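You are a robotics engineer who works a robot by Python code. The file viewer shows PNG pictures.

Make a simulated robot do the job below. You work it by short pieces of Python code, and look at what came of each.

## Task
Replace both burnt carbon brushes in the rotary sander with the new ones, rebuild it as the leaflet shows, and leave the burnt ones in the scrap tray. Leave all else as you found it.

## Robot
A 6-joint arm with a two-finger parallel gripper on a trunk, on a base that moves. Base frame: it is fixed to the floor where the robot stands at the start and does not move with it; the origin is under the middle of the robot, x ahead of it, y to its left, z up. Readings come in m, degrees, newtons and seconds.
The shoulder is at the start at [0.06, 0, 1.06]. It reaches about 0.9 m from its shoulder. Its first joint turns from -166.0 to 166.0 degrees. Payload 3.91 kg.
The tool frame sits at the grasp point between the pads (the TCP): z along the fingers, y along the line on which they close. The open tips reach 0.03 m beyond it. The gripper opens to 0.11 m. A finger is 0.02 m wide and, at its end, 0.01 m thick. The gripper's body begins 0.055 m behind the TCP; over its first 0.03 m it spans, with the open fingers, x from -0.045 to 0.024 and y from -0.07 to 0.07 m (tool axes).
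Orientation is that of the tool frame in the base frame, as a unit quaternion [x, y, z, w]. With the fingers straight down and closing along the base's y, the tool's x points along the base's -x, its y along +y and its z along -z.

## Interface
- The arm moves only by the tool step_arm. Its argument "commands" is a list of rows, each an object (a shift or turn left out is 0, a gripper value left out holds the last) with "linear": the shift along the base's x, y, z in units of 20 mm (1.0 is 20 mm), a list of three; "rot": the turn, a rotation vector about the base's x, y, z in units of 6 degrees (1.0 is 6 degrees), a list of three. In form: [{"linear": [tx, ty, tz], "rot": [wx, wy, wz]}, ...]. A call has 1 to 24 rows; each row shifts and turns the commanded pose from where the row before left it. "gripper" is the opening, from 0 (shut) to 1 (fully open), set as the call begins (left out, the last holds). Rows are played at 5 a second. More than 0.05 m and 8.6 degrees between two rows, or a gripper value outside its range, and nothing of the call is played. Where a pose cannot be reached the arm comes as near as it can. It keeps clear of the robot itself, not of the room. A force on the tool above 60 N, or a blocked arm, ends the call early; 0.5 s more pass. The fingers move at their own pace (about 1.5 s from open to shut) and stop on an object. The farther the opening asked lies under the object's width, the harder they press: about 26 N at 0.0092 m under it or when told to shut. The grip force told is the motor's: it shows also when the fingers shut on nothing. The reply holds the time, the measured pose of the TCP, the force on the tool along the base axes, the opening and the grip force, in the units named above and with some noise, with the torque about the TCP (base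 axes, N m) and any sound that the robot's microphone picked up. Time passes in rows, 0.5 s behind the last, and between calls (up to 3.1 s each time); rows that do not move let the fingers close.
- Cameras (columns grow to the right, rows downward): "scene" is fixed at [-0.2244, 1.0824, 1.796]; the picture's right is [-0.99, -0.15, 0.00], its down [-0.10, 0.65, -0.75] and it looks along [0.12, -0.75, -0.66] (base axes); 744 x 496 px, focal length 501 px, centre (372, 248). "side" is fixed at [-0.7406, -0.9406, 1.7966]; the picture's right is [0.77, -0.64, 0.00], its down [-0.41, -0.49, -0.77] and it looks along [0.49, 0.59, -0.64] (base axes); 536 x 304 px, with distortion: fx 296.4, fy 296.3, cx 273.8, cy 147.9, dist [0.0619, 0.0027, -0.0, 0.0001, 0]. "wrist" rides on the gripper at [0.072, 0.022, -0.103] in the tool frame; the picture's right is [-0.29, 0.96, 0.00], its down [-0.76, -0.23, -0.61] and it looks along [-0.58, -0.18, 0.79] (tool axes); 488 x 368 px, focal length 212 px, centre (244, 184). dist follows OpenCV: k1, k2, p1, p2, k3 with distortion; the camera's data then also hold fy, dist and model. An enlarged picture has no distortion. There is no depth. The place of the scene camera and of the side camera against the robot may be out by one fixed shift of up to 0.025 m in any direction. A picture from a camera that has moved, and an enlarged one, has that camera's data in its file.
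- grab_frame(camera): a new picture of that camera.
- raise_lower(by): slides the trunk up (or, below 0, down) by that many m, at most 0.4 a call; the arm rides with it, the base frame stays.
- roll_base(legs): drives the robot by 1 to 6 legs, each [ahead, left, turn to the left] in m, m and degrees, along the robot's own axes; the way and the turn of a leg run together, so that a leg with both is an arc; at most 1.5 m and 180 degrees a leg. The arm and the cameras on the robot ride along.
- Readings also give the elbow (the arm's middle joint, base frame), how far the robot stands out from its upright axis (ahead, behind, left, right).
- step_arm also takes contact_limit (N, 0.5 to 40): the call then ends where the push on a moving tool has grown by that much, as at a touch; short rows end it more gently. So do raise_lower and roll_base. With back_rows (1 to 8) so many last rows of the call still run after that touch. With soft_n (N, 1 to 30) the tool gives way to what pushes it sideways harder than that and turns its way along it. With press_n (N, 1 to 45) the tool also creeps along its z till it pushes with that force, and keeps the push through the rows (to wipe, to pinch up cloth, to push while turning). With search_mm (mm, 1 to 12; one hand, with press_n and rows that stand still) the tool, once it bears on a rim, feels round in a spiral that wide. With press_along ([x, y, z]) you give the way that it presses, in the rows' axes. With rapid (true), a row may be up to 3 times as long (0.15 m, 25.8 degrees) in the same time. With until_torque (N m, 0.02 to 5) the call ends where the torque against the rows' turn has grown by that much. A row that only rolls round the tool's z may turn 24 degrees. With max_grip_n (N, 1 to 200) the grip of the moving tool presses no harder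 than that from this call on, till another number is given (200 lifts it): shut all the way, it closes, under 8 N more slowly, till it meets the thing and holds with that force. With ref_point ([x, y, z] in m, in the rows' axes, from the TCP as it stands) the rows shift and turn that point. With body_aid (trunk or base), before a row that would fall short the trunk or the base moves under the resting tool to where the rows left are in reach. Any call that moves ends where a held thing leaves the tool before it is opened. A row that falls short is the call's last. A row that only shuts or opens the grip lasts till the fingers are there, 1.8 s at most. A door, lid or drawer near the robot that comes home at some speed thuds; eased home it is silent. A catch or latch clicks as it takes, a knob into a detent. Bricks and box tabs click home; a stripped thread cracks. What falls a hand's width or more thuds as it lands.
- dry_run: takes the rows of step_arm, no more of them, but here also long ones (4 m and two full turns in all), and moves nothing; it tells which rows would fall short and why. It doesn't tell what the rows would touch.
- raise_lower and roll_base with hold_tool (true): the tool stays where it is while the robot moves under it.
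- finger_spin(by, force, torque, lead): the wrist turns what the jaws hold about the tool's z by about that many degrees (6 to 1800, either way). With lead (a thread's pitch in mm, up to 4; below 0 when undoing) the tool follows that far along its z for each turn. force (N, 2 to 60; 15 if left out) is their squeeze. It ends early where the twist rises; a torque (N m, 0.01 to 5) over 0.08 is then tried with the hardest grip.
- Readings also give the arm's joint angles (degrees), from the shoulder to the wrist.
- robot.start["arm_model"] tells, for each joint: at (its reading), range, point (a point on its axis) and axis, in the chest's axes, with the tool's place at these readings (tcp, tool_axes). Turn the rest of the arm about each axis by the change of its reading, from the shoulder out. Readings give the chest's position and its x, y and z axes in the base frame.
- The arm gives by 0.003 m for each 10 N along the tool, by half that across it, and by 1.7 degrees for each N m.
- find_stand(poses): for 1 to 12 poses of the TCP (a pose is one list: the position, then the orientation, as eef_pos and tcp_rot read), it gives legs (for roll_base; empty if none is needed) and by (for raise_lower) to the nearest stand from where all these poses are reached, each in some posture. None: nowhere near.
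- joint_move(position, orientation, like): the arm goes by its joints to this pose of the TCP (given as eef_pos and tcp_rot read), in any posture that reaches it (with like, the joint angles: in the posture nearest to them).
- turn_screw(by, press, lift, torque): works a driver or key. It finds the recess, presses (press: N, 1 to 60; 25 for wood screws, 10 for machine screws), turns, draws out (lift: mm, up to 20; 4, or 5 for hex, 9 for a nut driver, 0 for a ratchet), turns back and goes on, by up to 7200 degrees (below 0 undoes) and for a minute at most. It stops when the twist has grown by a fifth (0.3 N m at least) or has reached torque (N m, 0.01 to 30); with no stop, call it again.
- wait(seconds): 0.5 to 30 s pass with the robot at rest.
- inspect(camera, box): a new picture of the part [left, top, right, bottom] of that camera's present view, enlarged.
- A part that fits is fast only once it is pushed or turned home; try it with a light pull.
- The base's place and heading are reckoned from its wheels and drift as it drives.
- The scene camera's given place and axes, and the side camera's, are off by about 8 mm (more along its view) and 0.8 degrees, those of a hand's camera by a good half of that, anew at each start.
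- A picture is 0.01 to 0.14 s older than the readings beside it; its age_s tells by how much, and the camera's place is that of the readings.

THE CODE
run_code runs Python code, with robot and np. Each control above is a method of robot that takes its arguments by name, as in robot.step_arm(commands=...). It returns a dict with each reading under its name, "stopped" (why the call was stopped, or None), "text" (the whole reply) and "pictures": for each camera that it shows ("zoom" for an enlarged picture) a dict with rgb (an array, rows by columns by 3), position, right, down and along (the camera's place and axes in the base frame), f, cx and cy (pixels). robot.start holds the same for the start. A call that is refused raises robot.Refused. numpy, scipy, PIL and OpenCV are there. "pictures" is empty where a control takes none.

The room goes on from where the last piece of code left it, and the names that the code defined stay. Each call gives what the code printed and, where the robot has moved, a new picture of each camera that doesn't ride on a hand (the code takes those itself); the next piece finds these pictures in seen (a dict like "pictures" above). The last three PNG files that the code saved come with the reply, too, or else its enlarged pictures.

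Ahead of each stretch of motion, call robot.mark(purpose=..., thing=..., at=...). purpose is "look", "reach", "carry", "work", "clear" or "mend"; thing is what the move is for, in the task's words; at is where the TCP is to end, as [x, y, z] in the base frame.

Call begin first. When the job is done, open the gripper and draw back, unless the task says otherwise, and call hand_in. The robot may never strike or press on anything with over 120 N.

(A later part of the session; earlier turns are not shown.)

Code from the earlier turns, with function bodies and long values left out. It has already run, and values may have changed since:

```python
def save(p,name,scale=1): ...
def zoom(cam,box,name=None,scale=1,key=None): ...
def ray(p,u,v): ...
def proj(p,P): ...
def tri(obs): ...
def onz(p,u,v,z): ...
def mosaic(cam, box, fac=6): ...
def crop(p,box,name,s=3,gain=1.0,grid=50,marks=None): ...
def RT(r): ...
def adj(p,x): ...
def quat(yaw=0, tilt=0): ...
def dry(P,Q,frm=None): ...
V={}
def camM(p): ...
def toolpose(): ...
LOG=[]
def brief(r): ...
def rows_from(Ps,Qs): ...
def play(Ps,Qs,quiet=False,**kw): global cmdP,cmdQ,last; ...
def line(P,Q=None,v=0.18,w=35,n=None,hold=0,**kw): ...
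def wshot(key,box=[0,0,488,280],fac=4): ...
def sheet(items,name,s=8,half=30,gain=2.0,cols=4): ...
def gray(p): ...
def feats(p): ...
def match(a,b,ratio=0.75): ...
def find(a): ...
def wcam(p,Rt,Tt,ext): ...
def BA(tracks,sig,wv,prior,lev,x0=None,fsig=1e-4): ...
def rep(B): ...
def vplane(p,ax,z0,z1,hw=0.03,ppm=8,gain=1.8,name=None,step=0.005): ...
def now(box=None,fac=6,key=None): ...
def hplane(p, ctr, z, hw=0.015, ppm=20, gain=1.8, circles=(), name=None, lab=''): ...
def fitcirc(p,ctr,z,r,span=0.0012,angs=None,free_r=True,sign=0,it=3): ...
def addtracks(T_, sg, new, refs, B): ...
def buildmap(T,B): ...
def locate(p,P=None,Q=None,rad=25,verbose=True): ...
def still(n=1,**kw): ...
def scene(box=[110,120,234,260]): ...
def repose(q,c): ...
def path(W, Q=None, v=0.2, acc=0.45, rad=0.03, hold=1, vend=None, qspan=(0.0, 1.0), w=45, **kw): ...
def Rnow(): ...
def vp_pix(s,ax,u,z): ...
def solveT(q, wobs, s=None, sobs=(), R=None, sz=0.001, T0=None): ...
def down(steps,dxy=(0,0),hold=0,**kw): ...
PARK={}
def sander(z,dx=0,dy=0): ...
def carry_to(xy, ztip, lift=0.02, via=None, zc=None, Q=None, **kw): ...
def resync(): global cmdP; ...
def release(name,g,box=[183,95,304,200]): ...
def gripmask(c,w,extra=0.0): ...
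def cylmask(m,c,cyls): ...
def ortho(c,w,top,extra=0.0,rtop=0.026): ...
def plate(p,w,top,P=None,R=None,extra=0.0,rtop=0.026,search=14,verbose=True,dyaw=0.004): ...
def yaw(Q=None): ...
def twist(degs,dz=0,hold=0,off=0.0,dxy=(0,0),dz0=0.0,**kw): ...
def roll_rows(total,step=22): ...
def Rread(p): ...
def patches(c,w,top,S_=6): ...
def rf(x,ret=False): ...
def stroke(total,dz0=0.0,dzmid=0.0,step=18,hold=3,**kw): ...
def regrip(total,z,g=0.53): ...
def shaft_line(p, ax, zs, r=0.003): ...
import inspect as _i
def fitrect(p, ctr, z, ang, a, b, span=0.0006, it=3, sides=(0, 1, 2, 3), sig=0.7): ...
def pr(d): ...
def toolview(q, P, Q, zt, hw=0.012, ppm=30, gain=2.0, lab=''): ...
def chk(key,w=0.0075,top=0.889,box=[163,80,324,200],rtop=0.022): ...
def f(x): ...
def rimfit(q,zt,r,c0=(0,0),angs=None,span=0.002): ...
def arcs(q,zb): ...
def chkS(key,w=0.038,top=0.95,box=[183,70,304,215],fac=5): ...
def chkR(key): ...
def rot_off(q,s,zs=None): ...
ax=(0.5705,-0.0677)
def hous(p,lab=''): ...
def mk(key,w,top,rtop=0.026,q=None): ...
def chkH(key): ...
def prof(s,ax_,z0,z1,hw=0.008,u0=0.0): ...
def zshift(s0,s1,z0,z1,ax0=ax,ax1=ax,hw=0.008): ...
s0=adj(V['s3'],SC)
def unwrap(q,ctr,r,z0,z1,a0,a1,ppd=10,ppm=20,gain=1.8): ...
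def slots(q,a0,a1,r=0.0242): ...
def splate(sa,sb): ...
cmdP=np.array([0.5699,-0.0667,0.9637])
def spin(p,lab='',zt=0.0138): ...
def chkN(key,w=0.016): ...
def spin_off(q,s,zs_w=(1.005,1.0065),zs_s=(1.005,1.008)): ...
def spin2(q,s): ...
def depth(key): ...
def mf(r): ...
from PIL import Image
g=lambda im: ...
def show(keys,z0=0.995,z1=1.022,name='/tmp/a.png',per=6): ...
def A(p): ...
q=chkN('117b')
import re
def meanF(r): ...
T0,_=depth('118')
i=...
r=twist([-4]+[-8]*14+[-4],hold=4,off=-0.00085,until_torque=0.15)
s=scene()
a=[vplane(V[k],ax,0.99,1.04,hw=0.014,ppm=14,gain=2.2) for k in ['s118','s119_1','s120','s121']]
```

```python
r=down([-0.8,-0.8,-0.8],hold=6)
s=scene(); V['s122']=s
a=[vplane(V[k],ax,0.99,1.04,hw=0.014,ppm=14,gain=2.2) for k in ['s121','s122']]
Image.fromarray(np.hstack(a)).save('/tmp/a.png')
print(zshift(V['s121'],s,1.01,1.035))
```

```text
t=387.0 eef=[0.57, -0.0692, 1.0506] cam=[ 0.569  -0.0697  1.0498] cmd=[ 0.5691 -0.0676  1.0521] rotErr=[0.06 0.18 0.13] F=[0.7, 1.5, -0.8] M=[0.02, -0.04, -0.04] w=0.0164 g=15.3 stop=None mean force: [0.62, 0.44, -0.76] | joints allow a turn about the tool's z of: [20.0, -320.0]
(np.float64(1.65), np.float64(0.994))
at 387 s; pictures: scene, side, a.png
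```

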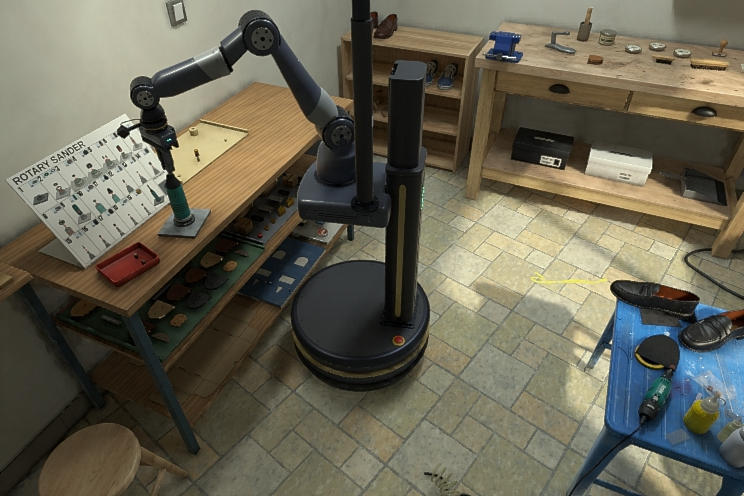

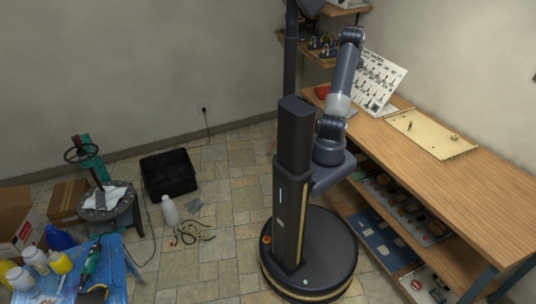

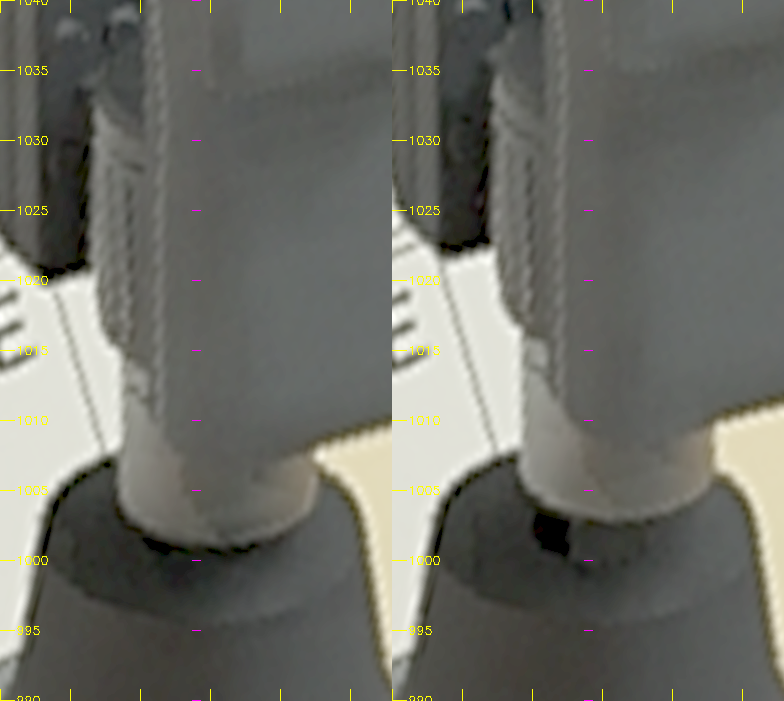

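```python
from scipy.spatial.transform import Rotation as Rot
robot.mark(purpose='mend',thing='spindle',at=[0.5707,-0.0671,1.062])
P0=cmdP.copy(); zs=[1.055,1.062,1.072,1.083,1.093,1.101,1.107,1.111,1.113,1.113,1.112,1.109,1.105,1.099,1.092,1.085,1.078,1.072,1.067,1.064,1.062]
Ps=[];Qs=[]
for i,z in enumerate(zs):
    f=np.clip((i-2)/15,0,1)
    Ps.append(np.r_[P0[:2]+(np.array([0.5707,-0.0671])-P0[:2])*f,z]); Qs.append(quat(-120*(1-f),0))
Ps.append(Ps[-1]);Qs.append(Qs[-1])
r=play(Ps,Qs)
print(depth('123'))
show(['s102','s106','s123'],z0=0.995,z1=1.05,per=3)
```

```text
t=391.5 eef=[0.5699, -0.0681, 1.0618] cam=[ 0.5701 -0.0689  1.0623] cmd=[ 0.5707 -0.0671  1.062 ] rotErr=[-0.02  0.13  0.12] F=[0.1, 0.2, 0.2] M=[0.04, -0.04, 0.0] w=0.0164 g=15.0 stop=None joints allow a turn about the tool's z of: [140.0, -200.0]
(array([ 569.1338,  -67.6469, 1060.4453]), (np.float64(1.1), np.float64(0.709)))
at 392 s; pictures: scene, side, a.png
```

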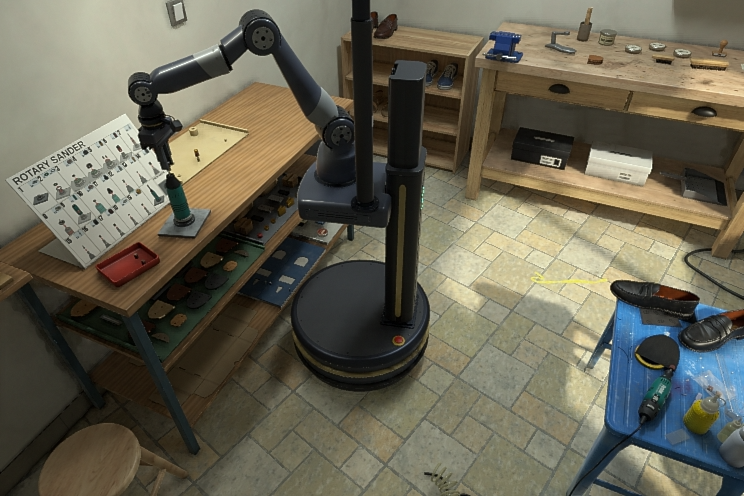

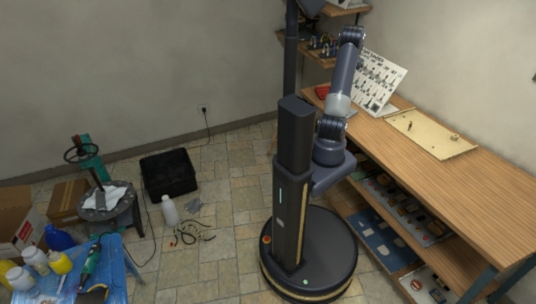

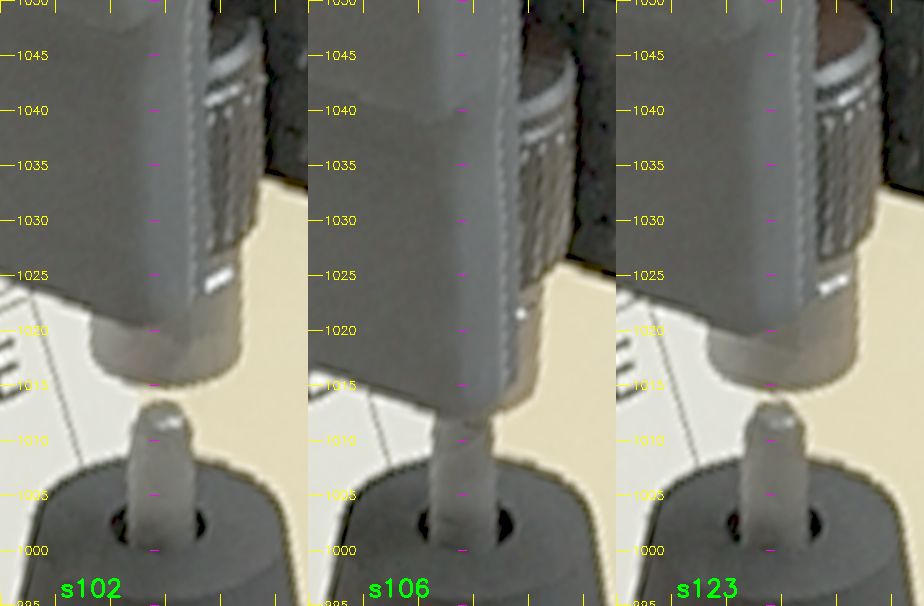

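```python
robot.mark(purpose='carry',thing='spindle',at=[0.5714,-0.0670,1.049])
r=down([1.5,3,3,2.5,1.5,0.8,0.4],dxy=(0.0006,0.0001),hold=3,contact_limit=2.5)
print(depth('124'))
show(['s118','s119_1','s124'],z0=0.995,z1=1.05,per=3)
```

```text
t=393.7 eef=[0.5719, -0.0682, 1.0489] cam=[ 0.5717 -0.0689  1.0485] cmd=[ 0.5713 -0.067   1.0493] rotErr=[0.   0.2  0.16] F=[0.6, 1.0, -0.5] M=[-0.02, 0.01, 0.0] w=0.0164 g=15.5 stop=None mean force: [-0.09, -0.13, 0.44] | joints allow a turn about the tool's z of: [140.0, -200.0]
(array([ 571.4307,  -67.4531, 1047.3184]), (np.float64(-1.55), np.float64(0.98)))
at 394 s; pictures: scene, side, a.png
```

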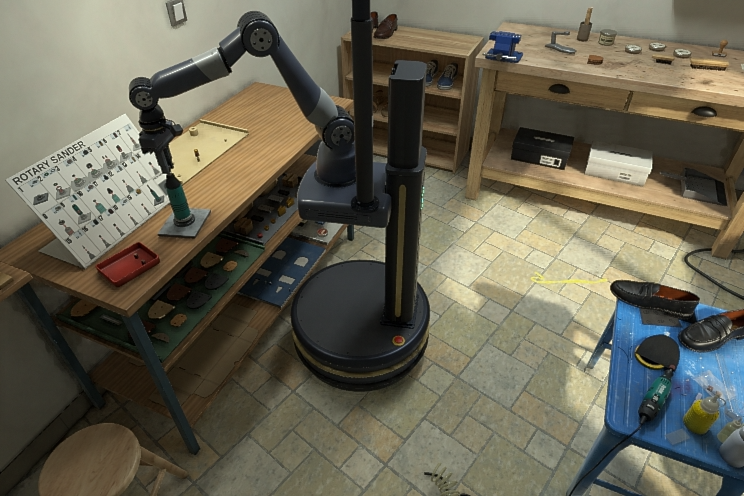

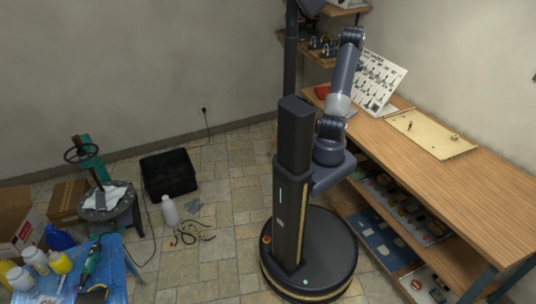

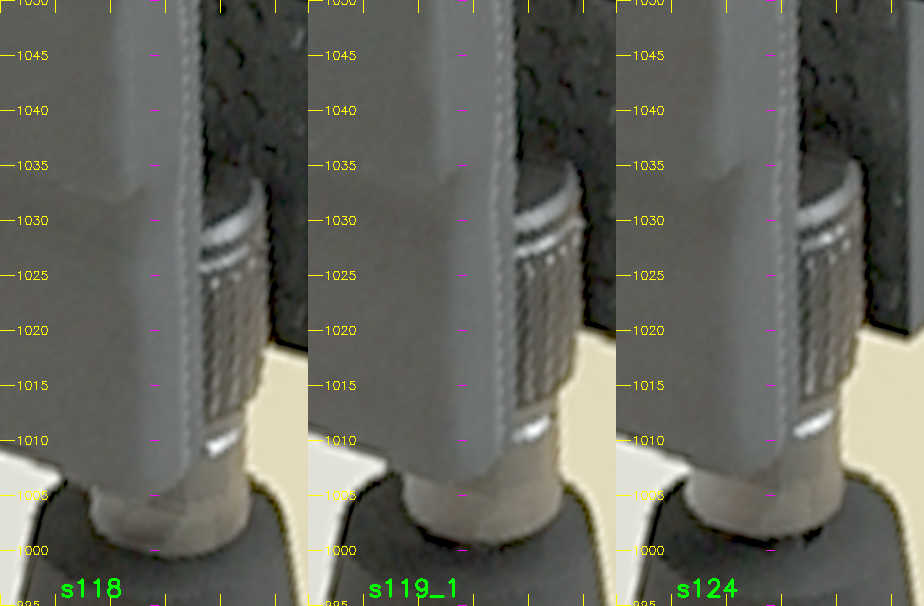

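```python
for e in LOG[40:]:
    yy=np.degrees(np.arctan2(-e['R'][1,0],-e['R'][0,0]))
    print(e['t'],np.round(e['T']*1000,1),np.round(e['cmd']*1000,1),e['F'],round(yy))
```

```text
-68.8 948. ] [569.4 -67.5 948. ] [-0.5, 0.9, -1.6] 0
140.6 [569.2 -68.7 969. ] [569.4 -67.5 970. ] [0.5, -0.2, -1.4] 0
143.1 [ 531.2 -262.7  882.4] [ 530. -260.  882.] [0.4, 0.6, -2.4] 0
145.2 [ 530.2 -262.5  877.2] [ 530.  -260.   873.3] [-0.1, 0.2, -0.9] 0
145.9 [ 529.9 -262.7  877. ] [ 530.  -260.   876.7] [0.8, 0.3, -0.1] 0
150.0 [568.4 -57.  935.3] [569.  -56.5 935. ] [-1.1, -0.2, 1.2] 93
151.3 [569.7 -60.8 915.4] [570.8 -58.1 915.4] [0.4, 0.2, -0.8] 93
152.3 [569.7 -60.8 915.5] [570.8 -58.1 915.4] [0.8, 0.2, -0.3] 93
153.4 [570.3 -58.1 914.5] [570.4 -56.7 915.1] [0.1, 0.6, 0.3] 93
155.4 [570.  -58.6 928.3] [570.4 -56.7 929.1] [-0.4, 0.2, -0.6] 93
157.9 [605.  129.3 867.9] [604. 130. 868.] [0.8, -0.1, 0.0] 93
159.5 [604.9 128.7 863. ] [604.  130.  858.3] [-0.6, 0.5, 0.5] 93
160.1 [605.4 129.3 864.2] [604.  130.  863.5] [-0.1, -0.1, 0.7] 93
163.3 [572.2 -80.5 918. ] [571.5 -78.6 917.5] [-0.1, 0.5, 0.0] 93
164.0 [571.  -79.6 914.9] [571.6 -78.5 915.2] [0.3, 0.1, -0.2] 93
164.9 [572.3 -78.7 915.8] [571.6 -78.5 915.2] [-0.1, -0.3, -0.3] 93
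166.1 [571.1 -80.6 930.1] [571.6 -78.5 929.2] [0.2, 1.1, 0.8] 93
168.8 [639.1 108.8 867.3] [639. 110. 868.] [-0.9, 0.0, 0.1] 93
170.2 [639.5 109.1 864. ] [639.  110.  863.3] [0.8, 1.0, -0.5] 93
170.8 [639.7 108.7 863.8] [639.  110.  864.3] [0.4, -1.6, 0.7] 93
176.3 [ 664.1 -495.6  881.6] [ 664.6 -493.1  882. ] [-0.6, 0.3, -0.1] -6
177.2 [ 665.2 -494.2  868.2] [ 665.8 -492.6  868. ] [-0.6, 0.9, 0.3] -6
178.2 [ 665.7 -494.2  868.5] [ 665.8 -492.6  868. ] [-0.5, 0.5, 1.2] -6
183.7 [571.4 -57.8 928.2] [570.4 -56.7 929. ] [-0.6, -0.2, 0.0] 93
184.4 [569.5 -57.9 927.1] [568.5 -56.3 927. ] [-0.3, -0.7, -0.2] 93
185.8 [569.5 -56.8 924.6] [569.4 -57.2 923. ] [0.3, 0.2, -0.3] 93
187.4 [571.4 -59.3 916.5] [570.2 -57.1 914.7] [0.6, -0.9, 0.6] 93
188.7 [571.1 -59.4 916.5] [570.1 -56.5 913.4] [0.4, -0.7, -0.4] 93
189.2 [570.3 -57.8 915. ] [570.1 -55.8 916. ] [-0.2, 0.3, 0.7] 93
189.8 [570.3 -58.  915.1] [570.1 -55.8 916. ] [-0.5, -0.3, 0.1] 93
195.2 [ 703.8 -688.   881.7] [ 704.3 -686.8  882. ] [-0.5, 0.4, 0.1] 108
196.8 [ 705.1 -687.2  870. ] [ 705.9 -686.8  870.3] [0.5, 0.0, 0.7] 108
197.9 [ 706.4 -688.6  870.5] [ 705.9 -686.8  870.2] [-0.2, 1.1, 0.1] 108
199.2 [ 703.4 -684.2  892.4] [ 703.9 -682.8  891.2] [-0.7, 0.4, 0.7] 108
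204.6 [571.6 -80.4 933.5] [570.7 -78.3 931.7] [0.0, 0.3, -1.0] 93
205.3 [571.7 -78.5 928.3] [571.3 -77.1 927.5] [0.5, -1.4, 0.1] 93
207.4 [571.3 -78.3 919.6] [571.  -77.4 916.3] [-0.7, -0.6, 0.4] 93
208.0 [571.2 -78.5 919.8] [571.  -77.4 916.3] [0.4, -0.7, -0.4] 93
212.2 [ 530.8 -261.6  877.4] [ 530.  -260.   876.7] [0.4, -0.9, -0.4] 0
213.0 [ 530.6 -261.5  877.9] [ 530.  -260.   876.7] [-0.1, 0.6, 2.2] 0
215.9 [568.9 -70.  955.7] [569.4 -67.5 953. ] [-0.3, 0.2, -1.1] 0
217.1 [569.4 -67.8 942.8] [568.6 -66.  942. ] [0.7, 0.3, -1.7] 0
218.6 [569.2 -68.1 937.1] [569.4 -66.6 936.2] [-0.3, 1.0, 1.3] 0
219.2 [569.5 -68.8 937.6] [569.4 -66.6 936.2] [0.6, -0.3, -0.2] 0
224.4 [ 779.8 -617.9  977.9] [ 780.3 -615.8  974.7] [0.0, -0.5, 0.4] -24
225.7 [ 781.1 -618.4  976.1] [ 780.7 -614.9  973.2] [-0.6, -0.2, 0.3] -24
227.2 [ 782.  -616.3 1017.7] [ 780.7 -614.9 1015.2] [0.5, 0.0, -1.5] -24
232.7 [ 564.9  -67.4 1090.3] [ 563.2  -65.3 1090. ] [0.2, 0.1, -2.3] -24
235.7 [ 564.   -65.9 1037.1] [ 563.9  -64.7 1035. ] [-0.2, 0.0, -2.1] -24
238.5 [ 565.6  -66.1 1013.9] [ 563.9  -64.7 1010.2] [0.9, -0.5, -1.0] -24
239.6 [ 563.8  -65.2 1012.1] [ 563.9  -64.7 1013.7] [0.5, -0.4, -0.3] -24
245.2 [ 417.7 -601.3 1001.4] [ 415. -600. 1000.] [0.1, -0.5, -0.5] 110
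246.7 [ 416.6 -601.1  924.5] [ 414.5 -600.   925.5] [0.5, 0.8, -0.4] 110
248.0 [ 415.1 -600.8  925.6] [ 413.9 -600.2  925.5] [-1.6, 0.0, 1.0] 110
253.8 [ 571.   -66.1 1069.7] [ 569.   -66.8 1068.5] [0.8, 0.3, -0.6] 178
256.5 [ 568.8  -68.9 1023.8] [ 568.5  -67.8 1024. ] [-0.3, -0.1, -1.5] 178
261.8 [568.8 -67.3 968.3] [569.1 -67.9 967.3] [-1.2, 2.3, -1.2] 178
266.9 [570.3 -69.2 967. ] [570.7 -67.8 966.2] [-0.2, 3.2, -0.7] -8
270.7 [568.7 -68.5 965.4] [569.2 -67.9 965.2] [-0.3, -2.2, -2.9] -130
275.3 [569.8 -70.  966.3] [569.7 -67.5 965. ] [0.3, -0.7, 0.4] -176
276.7 [571.1 -67.1 967.8] [570. -67. 965.] [0.4, 0.1, -0.8] -176
280.1 [569.8 -67.8 967.2] [570.  -67.  964.2] [-2.4, 0.0, 1.7] -16
283.7 [570.4 -68.4 965.1] [569.8 -67.  963.8] [0.4, 0.5, 0.3] -128
286.9 [569.9 -68.5 966.2] [569.8 -67.  963.8] [-0.2, 0.5, 0.2] 42
288.3 [570.8 -69.2 966.4] [569.5 -66.6 963.8] [-3.1, 0.9, -0.2] 42
293.3 [569.4 -68.4 965. ] [569.5 -66.6 963.5] [-1.6, -2.7, -0.3] -47
295.0 [570.2 -69.4 964.8] [569.5 -66.8 963.5] [0.2, -0.2, -0.2] -62
296.7 [569.1 -67.7 965.5] [569.5 -66.8 963.5] [2.0, -3.1, 2.8] -63
297.9 [569.6 -68.2 965.1] [569.8 -67.  963.5] [0.9, 1.1, -0.1] -64
298.5 [569.6 -68.4 965.3] [570.  -67.8 965.3] [0.0, 0.5, 0.6] -64
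303.5 [ 577.3 -418.1  864. ] [ 575.  -416.   862.7] [-0.6, 0.4, -0.3] 0
304.2 [ 575.7 -416.   861.1] [ 575.1 -414.5  860.5] [-0.8, 0.5, -0.3] 0
305.4 [ 575.2 -417.5  861.5] [ 575.3 -415.7  860.5] [0.2, -0.3, -0.1] 0
309.5 [ 570.4  -67.  1064.3] [ 569.3  -66.8 1062. ] [-0.1, 0.1, -1.3] 0
310.3 [ 569.5  -68.6 1058.9] [ 568.3  -68.  1057.2] [-0.1, -0.2, -0.5] 0
313.5 [ 568.   -68.7 1047.1] [ 568.1  -67.9 1041.4] [0.3, -0.6, 9.0] 0
315.6 [ 568.3  -68.6 1053.5] [ 568.6  -67.7 1050.7] [0.2, 0.2, -0.3] 0
316.9 [ 568.7  -69.1 1059.2] [ 569.7  -66.9 1057.2] [-0.1, -0.3, 0.3] 0
318.4 [ 569.6  -68.7 1049.4] [ 570.4  -66.8 1046.9] [-0.3, 0.1, -0.1] 0
321.0 [ 570.4  -66.9 1045.8] [ 570.1  -66.2 1038.9] [0.1, -0.3, 15.4] 0
322.3 [ 569.1  -68.3 1047.1] [ 568.7  -67.6 1040.9] [0.1, -0.4, 10.5] 0
324.4 [ 568.2  -69.3 1050.7] [ 568.9  -67.3 1047.6] [0.3, -0.6, -1.5] 0
327.1 [ 570.2  -68.3 1058.1] [ 569.9  -67.4 1057.4] [0.2, 0.4, -0.3] 0
330.3 [ 570.   -68.9 1048.8] [ 569.5  -67.7 1044.7] [0.4, -0.8, 0.6] 0
337.4 [ 568.6  -67.3 1049.8] [ 569.8  -67.3 1044.9] [-0.3, 0.3, -0.2] 0
339.1 [ 569.5  -69.4 1050.6] [ 569.8  -67.3 1051.8] [0.3, -0.1, 0.1] 0
340.3 [ 568.6  -68.1 1062.5] [ 569.8  -67.3 1063.8] [0.4, 0.2, -0.8] 0
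345.1 [ 569.2  -69.5 1042.1] [ 570.1  -67.3 1035.2] [-0.6, 0.6, 15.5] 0
348.0 [ 570.   -68.  1043.9] [ 570.1  -67.3 1045.7] [-2.6, -0.2, 0.3] 0
349.7 [ 570.2  -68.7 1044.7] [ 568.9  -67.1 1045.7] [0.0, 0.5, 0.0] 0
351.0 [ 567.8  -68.7 1055.1] [ 568.1  -66.9 1057.2] [-0.1, -0.7, -0.1] 0
353.0 [ 568.4  -69.  1044.1] [ 568.1  -66.9 1044.6] [0.0, -0.1, 0.4] 0
353.8 [ 568.1  -68.6 1043.8] [ 568.1  -66.9 1044.6] [1.1, 0.4, 0.1] 0
355.1 [ 570.3  -67.9 1070.7] [ 570.   -66.9 1072.1] [-0.9, 0.7, -0.3] 0
355.9 [ 570.3  -68.  1070.7] [ 570.   -66.9 1072.1] [0.8, 0.4, -0.1] 0
359.3 [ 570.   -67.1 1064.5] [ 569.4  -66.9 1060.5] [0.1, 0.4, 9.8] 0
360.4 [ 569.1  -65.8 1067.7] [ 569.4  -66.9 1069. ] [0.4, -0.5, 0.7] 0
361.2 [ 569.1  -65.7 1068.1] [ 569.4  -66.9 1069. ] [-0.6, -0.2, 0.4] 0
362.5 [ 569.8  -68.8 1047.7] [ 570.   -67.7 1049. ] [-0.1, -0.1, 0.8] 0
364.5 [ 569.7  -69.1 1048.2] [ 570.   -67.7 1049. ] [0.5, 0.5, 1.4] 0
366.4 [ 568.8  -70.2 1050.9] [ 570.   -67.7 1050.8] [-0.1, 1.1, 0.4] 0
367.2 [ 569.8  -68.9 1049.1] [ 570.   -67.7 1050. ] [-0.2, 0.5, 0.6] 0
368.3 [ 571.1  -69.6 1072.3] [ 570.   -67.3 1072. ] [0.4, 0.4, 0.4] 0
369.1 [ 571.   -69.6 1072.4] [ 570.   -67.3 1072. ] [-0.1, 0.0, 0.1] 0
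371.2 [ 568.7  -69.1 1062.6] [ 569.6  -67.3 1051. ] [0.4, 0.8, 28.7] 0
372.3 [ 569.5  -68.7 1063.1] [ 569.6  -67.3 1047. ] [-0.9, -2.4, 33.6] 0
373.6 [ 571.   -67.4 1067.9] [ 569.6  -67.3 1069. ] [0.0, 0.4, 0.1] 0
374.4 [ 570.9  -67.5 1068. ] [ 569.6  -67.3 1069. ] [-0.3, 0.4, 1.3] 0
375.7 [ 570.3  -68.9 1046.3] [ 569.4  -67.6 1049. ] [0.0, -0.5, 0.1] 0
377.9 [ 569.9  -68.7 1047. ] [ 569.4  -67.4 1049. ] [-0.3, 0.1, 0.3] 0
381.0 [ 571.3  -69.1 1048.6] [ 570.4  -66.9 1049.7] [0.3, 0.0, 0.8] 0
385.1 [ 568.9  -69.3 1047.6] [ 569.1  -67.6 1049.7] [-0.3, 0.4, 3.1] -120
387.0 [ 569.   -69.7 1049.8] [ 569.1  -67.6 1052.1] [0.7, 1.5, -0.8] -120
391.5 [ 570.1  -68.9 1062.3] [ 570.7  -67.1 1062. ] [0.1, 0.2, 0.2] 0
393.7 [ 571.7  -68.9 1048.5] [ 571.3  -67.  1049.3] [0.6, 1.0, -0.5] 0
at 394 s; pictures: none, as the robot has not moved
```

```python
robot.mark(purpose='clear',thing='spindle',at=[0.5700,-0.0672,1.072])
r=still(1,gripper=0.24,max_grip_n=200)
r=down([-3,-7,-7,-5],dxy=(-0.0012,-0.0002),hold=0)
T=depth('125'); print(T, zshift(s0,V['s125'],0.998,1.02))
robot.mark(purpose='work',thing='spindle',at=[0.5697,-0.0672,1.0635])
r=still(1,gripper=0.0)
r=down([2,2.5,2,1.5,1.5,1.5,1.5,1.5,1.5],hold=8)
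print(depth('126'), zshift(s0,V['s126'],0.998,1.02))
a=[vplane(V[k],ax,0.99,1.04,hw=0.014,ppm=14,gain=2.2) for k in ['s110','s125','s126']]
Image.fromarray(np.hstack(a)).save('/tmp/a.png')
```

```text
t=394.3 eef=[0.5714, -0.0693, 1.0467] cam=[ 0.5724 -0.0691  1.0476] cmd=[ 0.5713 -0.067   1.0493] rotErr=[-0.12  0.25  0.1 ] F=[-0.2, 0.2, -1.0] M=[0.02, -0.03, 0.01] w=0.0266 g=0.0 stop=None mean force: [0.08, 0.08, 0.03] | joints allow a turn about the tool's z of: [140.0, -200.0]
t=395.4 eef=[0.5701, -0.0683, 1.0702] cam=[ 0.5688 -0.0693  1.0696] cmd=[ 0.5701 -0.0672  1.0713] rotErr=[-0.12  0.19  0.19] F=[0.2, 0.0, 0.3] M=[-0.02, 0.01, 0.0] w=0.0266 g=0.0 stop=None joints allow a turn about the tool's z of: [140.0, -200.0]
(array([ 568.9534,  -68.2968, 1069.2328]), (np.float64(1.3), np.float64(0.082))) (np.float64(1.15), np.float64(0.961))
t=396.2 eef=[0.5701, -0.0682, 1.0703] cam=[ 0.5687 -0.0692  1.0698] cmd=[ 0.5701 -0.0672  1.0713] rotErr=[-0.19  0.24  0.19] F=[-0.1, -0.1, -0.1] M=[0.02, -0.03, 0.0] w=0.0 g=17.7 stop=None mean force: [0.03, 0.0, -0.04] | joints allow a turn about the tool's z of: [140.0, -200.0]
t=399.7 eef=[0.5697, -0.0692, 1.0651] cam=[ 0.5701 -0.0682  1.0634] cmd=[ 0.5701 -0.0672  1.0558] rotErr=[ 0.16 -0.22  0.22] F=[-0.1, -0.6, 18.5] M=[0.02, -0.05, 0.0] w=0.0 g=17.8 stop=None mean force: [-0.08, -0.03, 18.69] | joints allow a turn about the tool's z of: [140.0, -200.0]
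(array([ 569.2214,  -68.1589, 1062.8589]), (np.float64(-0.9), np.float64(-0.012))) (np.float64(-0.55), np.float64(0.99))
at 400 s; pictures: scene, side, a.png
```

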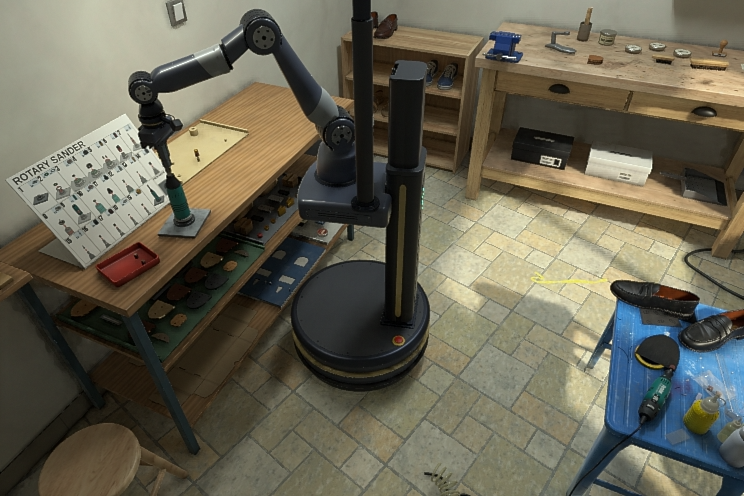

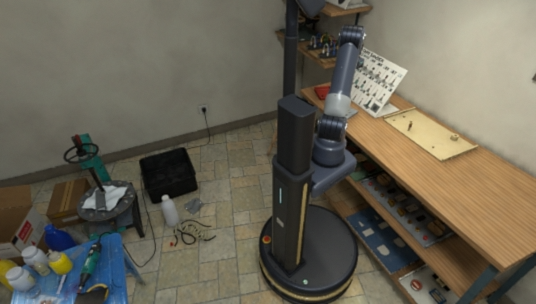

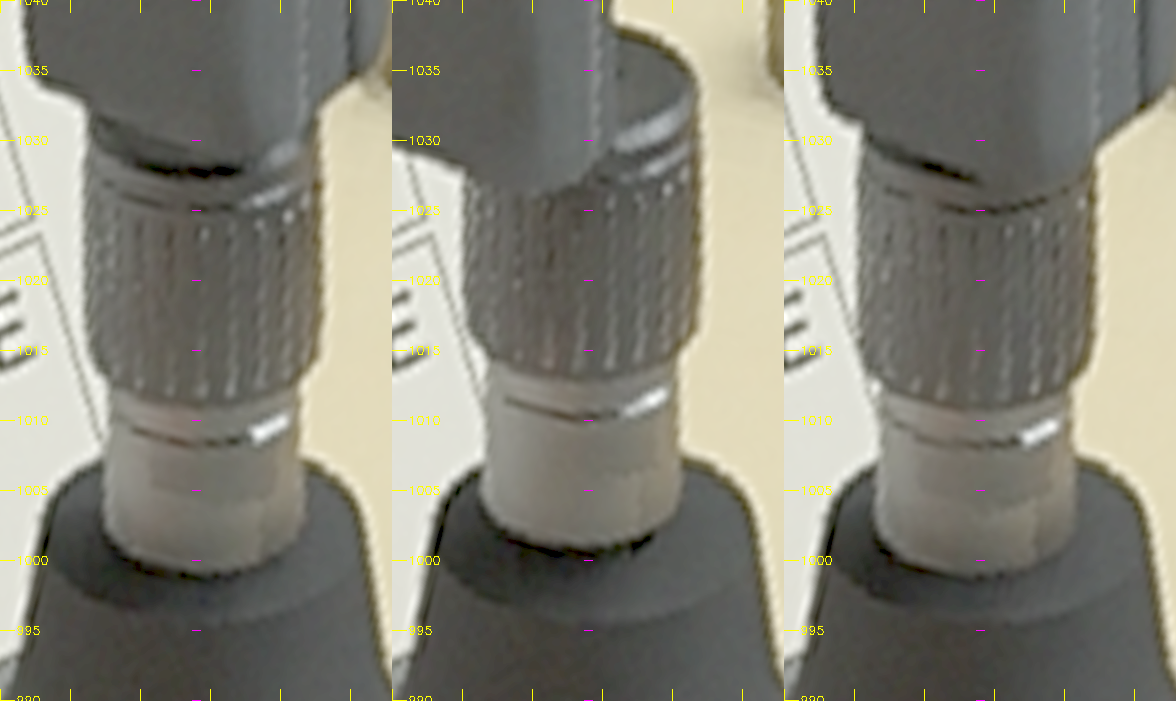

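```python
robot.mark(purpose='reach',thing='spindle',at=[0.5702,-0.0668,1.049])
r=down([-2,-4,-4,-3],hold=0)
print(depth('127'), zshift(s0,V['s127'],0.998,1.02))
r=still(1,gripper=0.24)
r=down([3,6,6,3.5,1.3],dxy=(0.0,0.0002),hold=3)
print(depth('128'))
q=chkN('128b')
Image.fromarray(np.hstack([g(V['q111b']['rgb']),g(q['rgb'])])).save('/tmp/b.png')
a=[vplane(V[k],ax,0.99,1.04,hw=0.014,ppm=14,gain=2.2) for k in ['s8','s110','s127','s128']]
Image.fromarray(np.hstack(a)).save('/tmp/a.png')
```

```text
t=400.9 eef=[0.5704, -0.067, 1.0663] cam=[ 0.5701 -0.0698  1.0674] cmd=[ 0.5701 -0.0672  1.0688] rotErr=[-0.19  0.24  0.07] F=[-0.4, 0.1, -1.1] M=[-0.03, -0.04, 0.03] w=0.0 g=18.1 stop=None joints allow a turn about the tool's z of: [140.0, -200.0]
(array([ 569.7959,  -67.6828, 1065.3864]), (np.float64(-0.75), np.float64(-0.069))) (np.float64(-0.3), np.float64(0.992))
t=401.7 eef=[0.5703, -0.067, 1.0668] cam=[ 0.5701 -0.0698  1.0679] cmd=[ 0.5701 -0.0672  1.0688] rotErr=[-0.24  0.27  0.07] F=[0.0, -0.2, -0.2] M=[0.02, -0.01, 0.01] w=0.0261 g=0.1 stop=None mean force: [-0.35, 0.04, -0.11] | joints allow a turn about the tool's z of: [140.0, -200.0]
t=403.4 eef=[0.5711, -0.0681, 1.0484] cam=[ 0.57   -0.0684  1.0475] cmd=[ 0.5701 -0.067   1.049 ] rotErr=[-0.2   0.32  0.23] F=[-0.2, -0.4, 1.1] M=[0.0, -0.01, -0.03] w=0.0261 g=0.1 stop=None mean force: [0.35, -0.2, 0.25] | joints allow a turn about the tool's z of: [140.0, -200.0]
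(array([ 570.2413,  -67.5378, 1046.283 ]), (np.float64(-0.6), np.float64(0.077)))
located [ 570.52  -67.57 1046.55] dev mm [ 0.42 -0.57 -2.45] deg [-0.13  0.35  0.06] inl 62 / 95 sd [0.21 0.07 0.15]
at 403 s; pictures: scene, side, b.png, a.png
```

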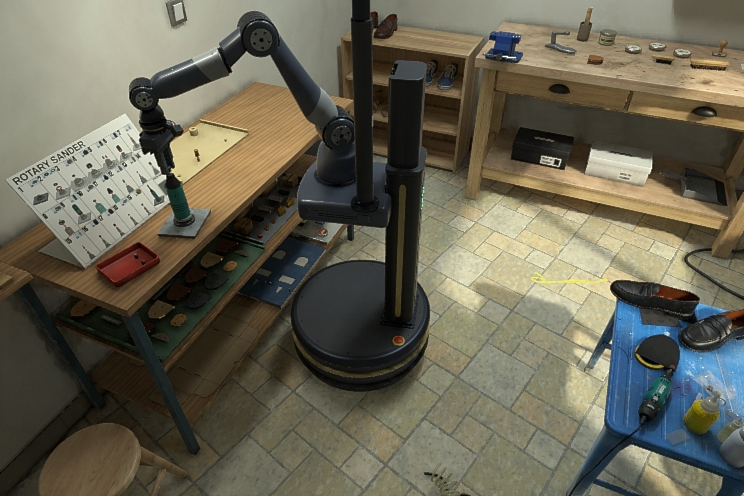

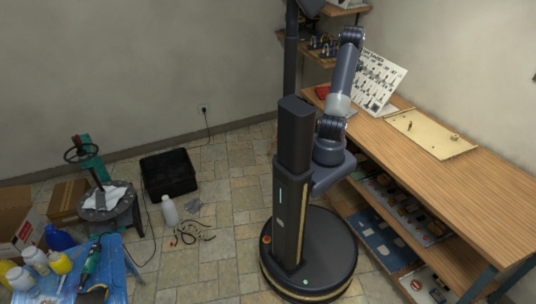

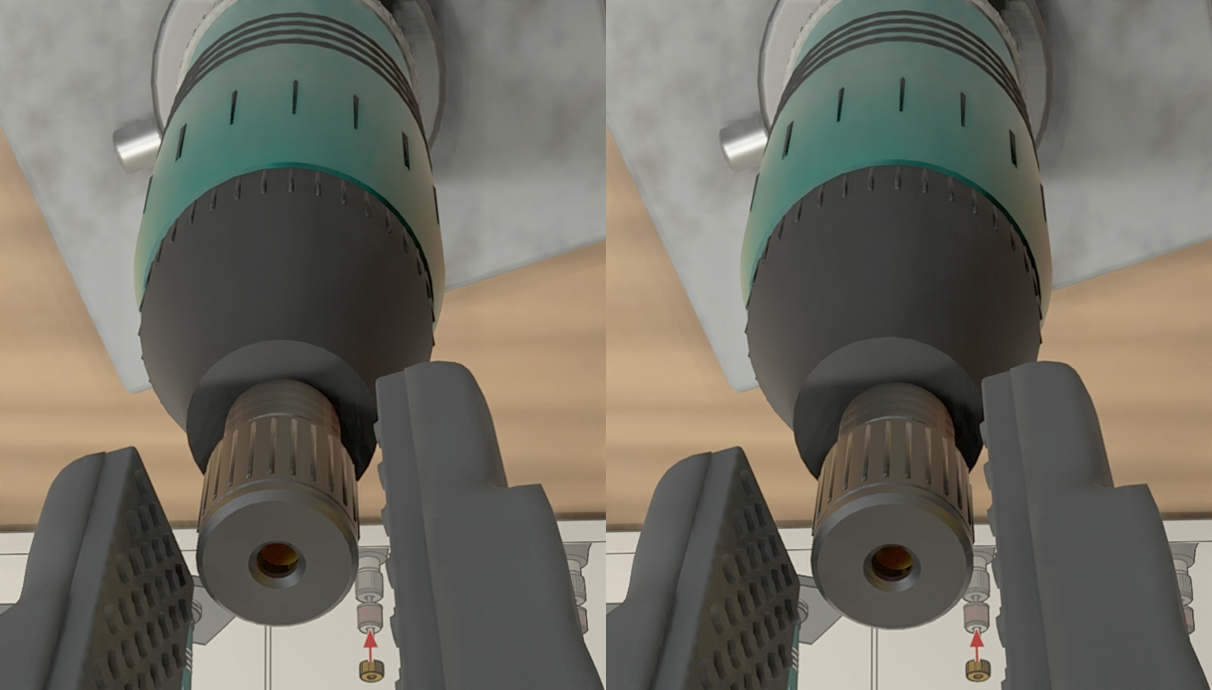

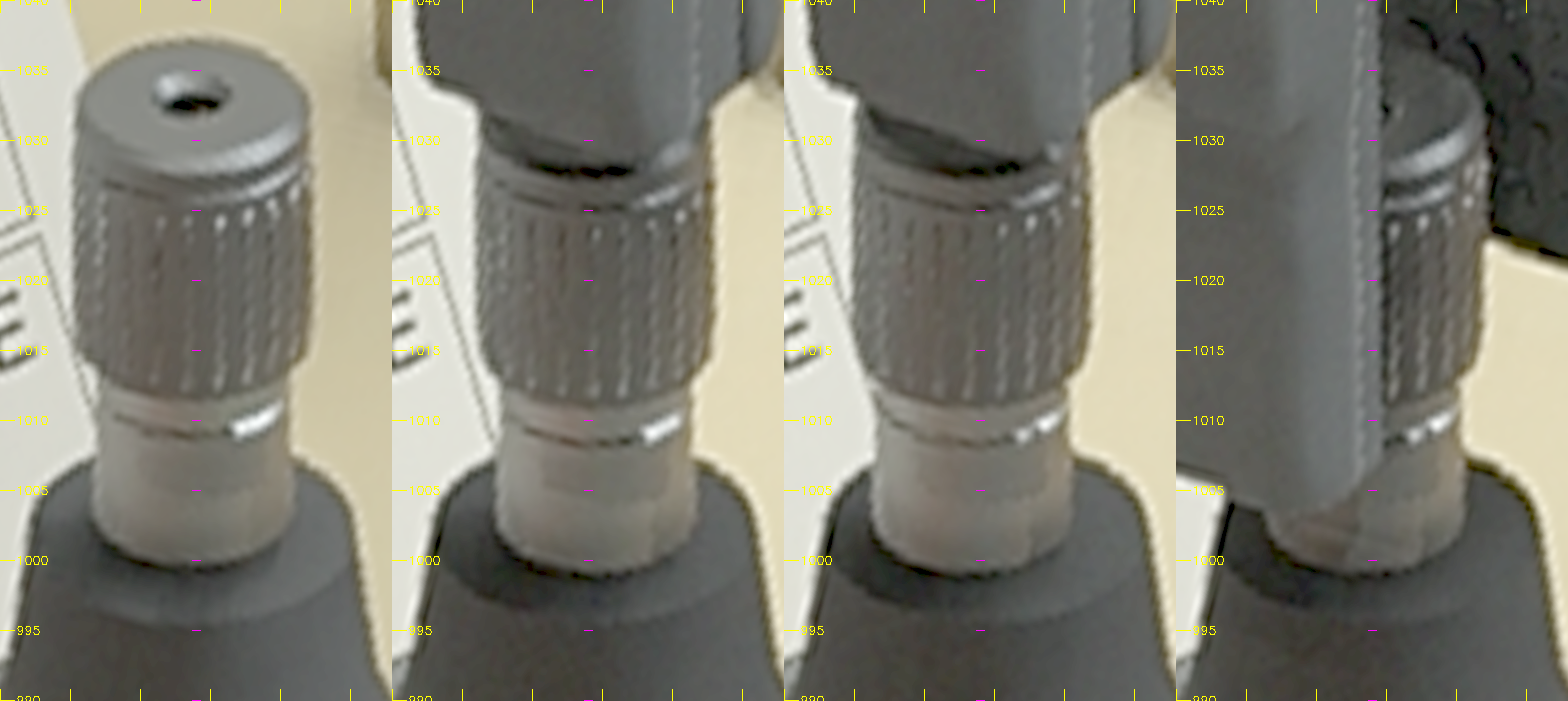

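```python
robot.mark(purpose='work',thing='spindle',at=[0.5701,-0.0664,1.051])
r=down([0],dxy=(0,0.0006),hold=8,gripper=0.0,max_grip_n=2.2)
T0,_=depth('129'); print('T0',T0,meanF(r), zshift(V['s128'],V['s129'],0.997,1.004))
a=[vplane(V[k],ax,0.99,1.04,hw=0.014,ppm=14,gain=2.2) for k in ['s128','s129']]
Image.fromarray(np.hstack(a)).save('/tmp/a.png')
```

```text
t=406.0 eef=[0.5702, -0.0691, 1.0487] cam=[ 0.5711 -0.069   1.0488] cmd=[ 0.5701 -0.0664  1.049 ] rotErr=[ 0.11 -0.01  0.14] F=[0.3, -0.7, 0.3] M=[-0.01, -0.01, 0.0] w=0.0171 g=2.7 stop=None mean force: [-0.07, 0.17, 0.13] | joints allow a turn about the tool's z of: [140.0, -200.0]
T0 [ 569.9787  -67.5028 1046.971 ] [-0.07  0.17  0.13] (np.float64(0.6), np.float64(0.994))
at 406 s; pictures: scene, side, a.png
```

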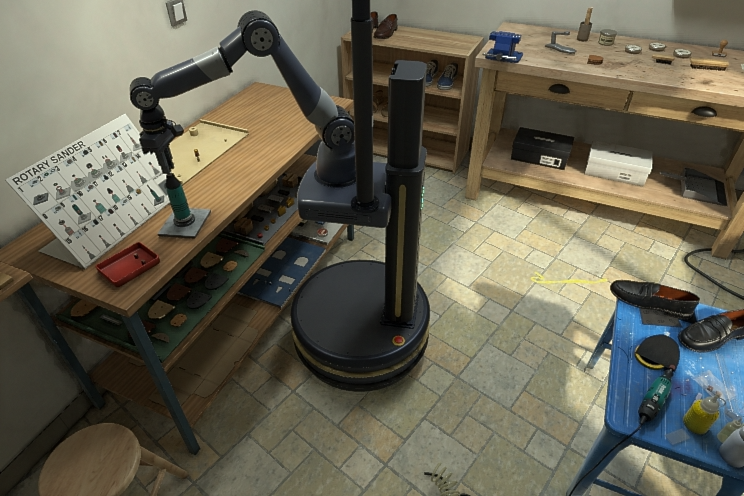

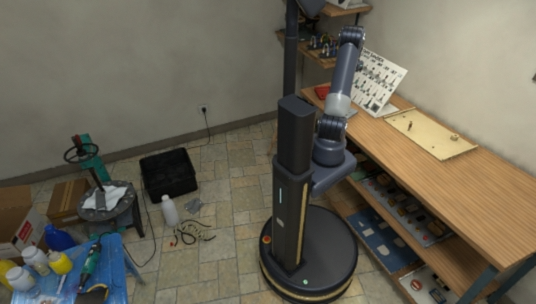

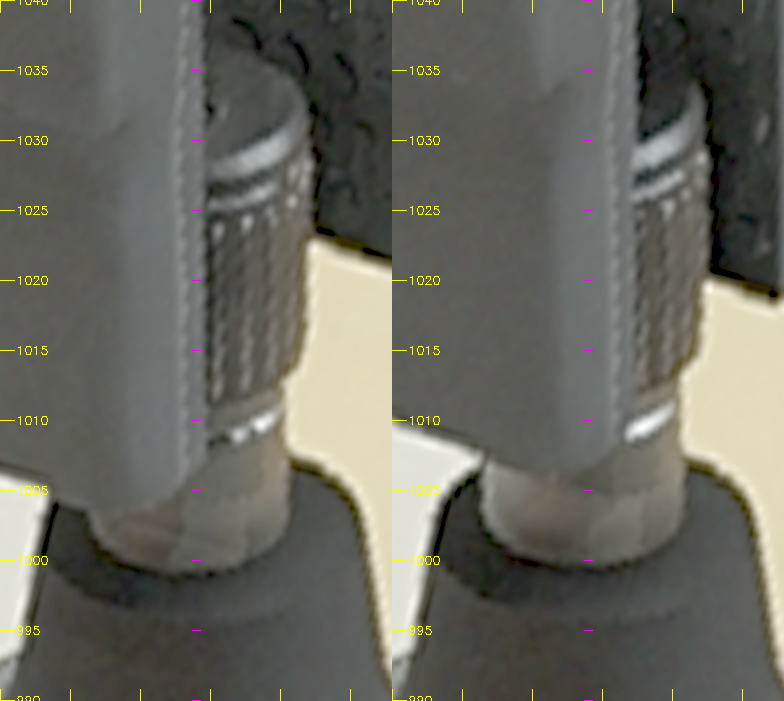

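```python
r=down([-0.5]*5,hold=5)
T,_=depth('130'); print(T-T0,meanF(r), zshift(V['s129'],V['s130'],0.997,1.004))
a=[vplane(V[k],ax,0.99,1.04,hw=0.014,ppm=14,gain=2.2) for k in ['s129','s130']]
Image.fromarray(np.hstack(a)).save('/tmp/a.png')
```

```text
t=408.1 eef=[0.5703, -0.0671, 1.0507] cam=[ 0.5705 -0.0676  1.0494] cmd=[ 0.5701 -0.0664  1.0515] rotErr=[ 0.03 -0.    0.24] F=[0.1, -0.1, -0.3] M=[-0.01, 0.0, -0.03] w=0.0171 g=2.5 stop=None mean force: [0.11, 0.05, -0.49] | joints allow a turn about the tool's z of: [140.0, -200.0]
[-0.2452  0.923   1.2969] [ 0.11  0.05 -0.49] (np.float64(0.6), np.float64(0.98))
at 408 s; pictures: scene, side, a.png
```

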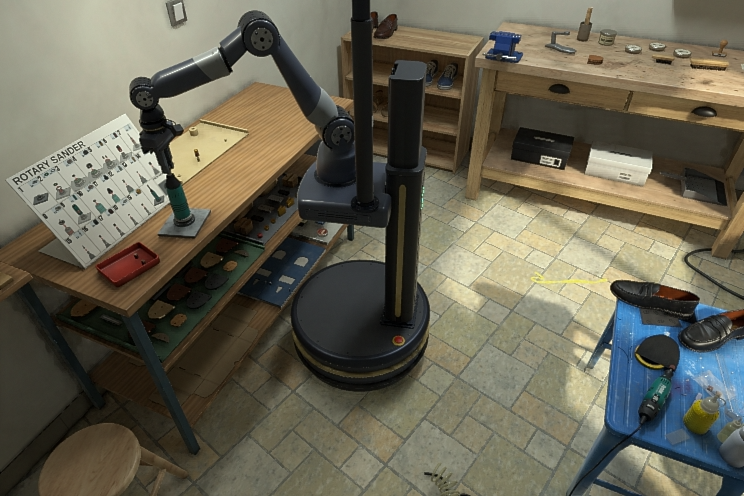

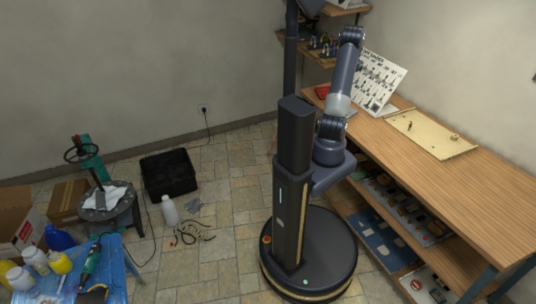

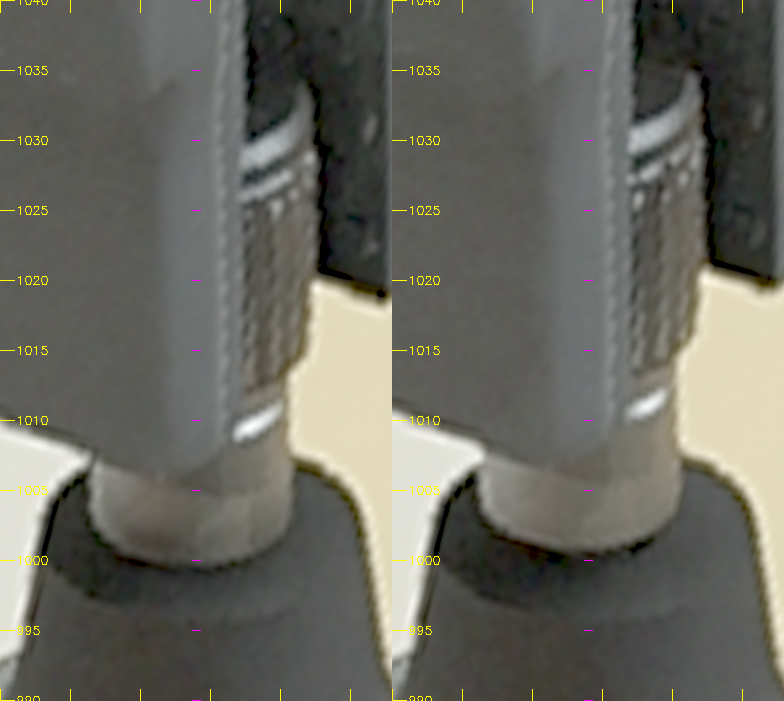

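```python
robot.mark(purpose='clear',thing='spindle',at=[0.5701,-0.0664,1.075])
r=still(1,gripper=0.26,max_grip_n=200)
s=scene(); V['s131']=s
robot.mark(purpose='reach',thing='bit',at=[0.6808,-0.4252,0.905])
r=path([[0.5701,-0.0664,1.082],[0.578,-0.22,1.07],[0.66,-0.40,0.96],[0.6808,-0.4252,0.93],[0.6808,-0.4252,0.905]],quat(0,0),v=0.24,acc=0.5,rad=0.03,hold=1)
s=scene(); V['s132']=s
print(zshift(s0,s,0.998,1.02))
a=[vplane(V[k],ax,0.99,1.04,hw=0.014,ppm=14,gain=2.2) for k in ['s8','s130','s131','s132']]
Image.fromarray(np.hstack(a)).save('/tmp/a.png')
print({k:(v if not isinstance(v,dict) else 'img') for k,v in PARK['bit'].items()})
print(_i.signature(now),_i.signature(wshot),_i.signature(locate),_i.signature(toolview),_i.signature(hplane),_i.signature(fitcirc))
```

```text
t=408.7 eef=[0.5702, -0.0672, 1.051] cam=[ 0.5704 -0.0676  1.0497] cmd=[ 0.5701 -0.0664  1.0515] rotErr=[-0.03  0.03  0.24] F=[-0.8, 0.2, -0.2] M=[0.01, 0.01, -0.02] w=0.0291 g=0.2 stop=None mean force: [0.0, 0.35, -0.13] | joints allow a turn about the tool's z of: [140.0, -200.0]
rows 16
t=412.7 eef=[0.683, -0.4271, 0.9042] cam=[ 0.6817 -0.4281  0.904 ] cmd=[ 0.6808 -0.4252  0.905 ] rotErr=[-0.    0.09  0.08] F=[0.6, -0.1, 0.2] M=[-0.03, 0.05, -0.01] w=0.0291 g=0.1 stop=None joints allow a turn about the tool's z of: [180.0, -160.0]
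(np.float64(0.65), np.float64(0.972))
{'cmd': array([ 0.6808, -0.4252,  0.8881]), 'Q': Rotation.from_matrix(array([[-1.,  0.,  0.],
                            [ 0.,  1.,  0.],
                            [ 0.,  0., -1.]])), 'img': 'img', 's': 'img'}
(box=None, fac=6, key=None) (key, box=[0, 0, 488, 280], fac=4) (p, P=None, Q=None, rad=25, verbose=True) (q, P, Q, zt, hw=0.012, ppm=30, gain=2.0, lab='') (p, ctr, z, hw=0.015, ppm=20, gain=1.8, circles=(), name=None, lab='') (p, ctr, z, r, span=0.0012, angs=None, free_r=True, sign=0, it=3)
at 413 s; pictures: scene, side, a.png
```

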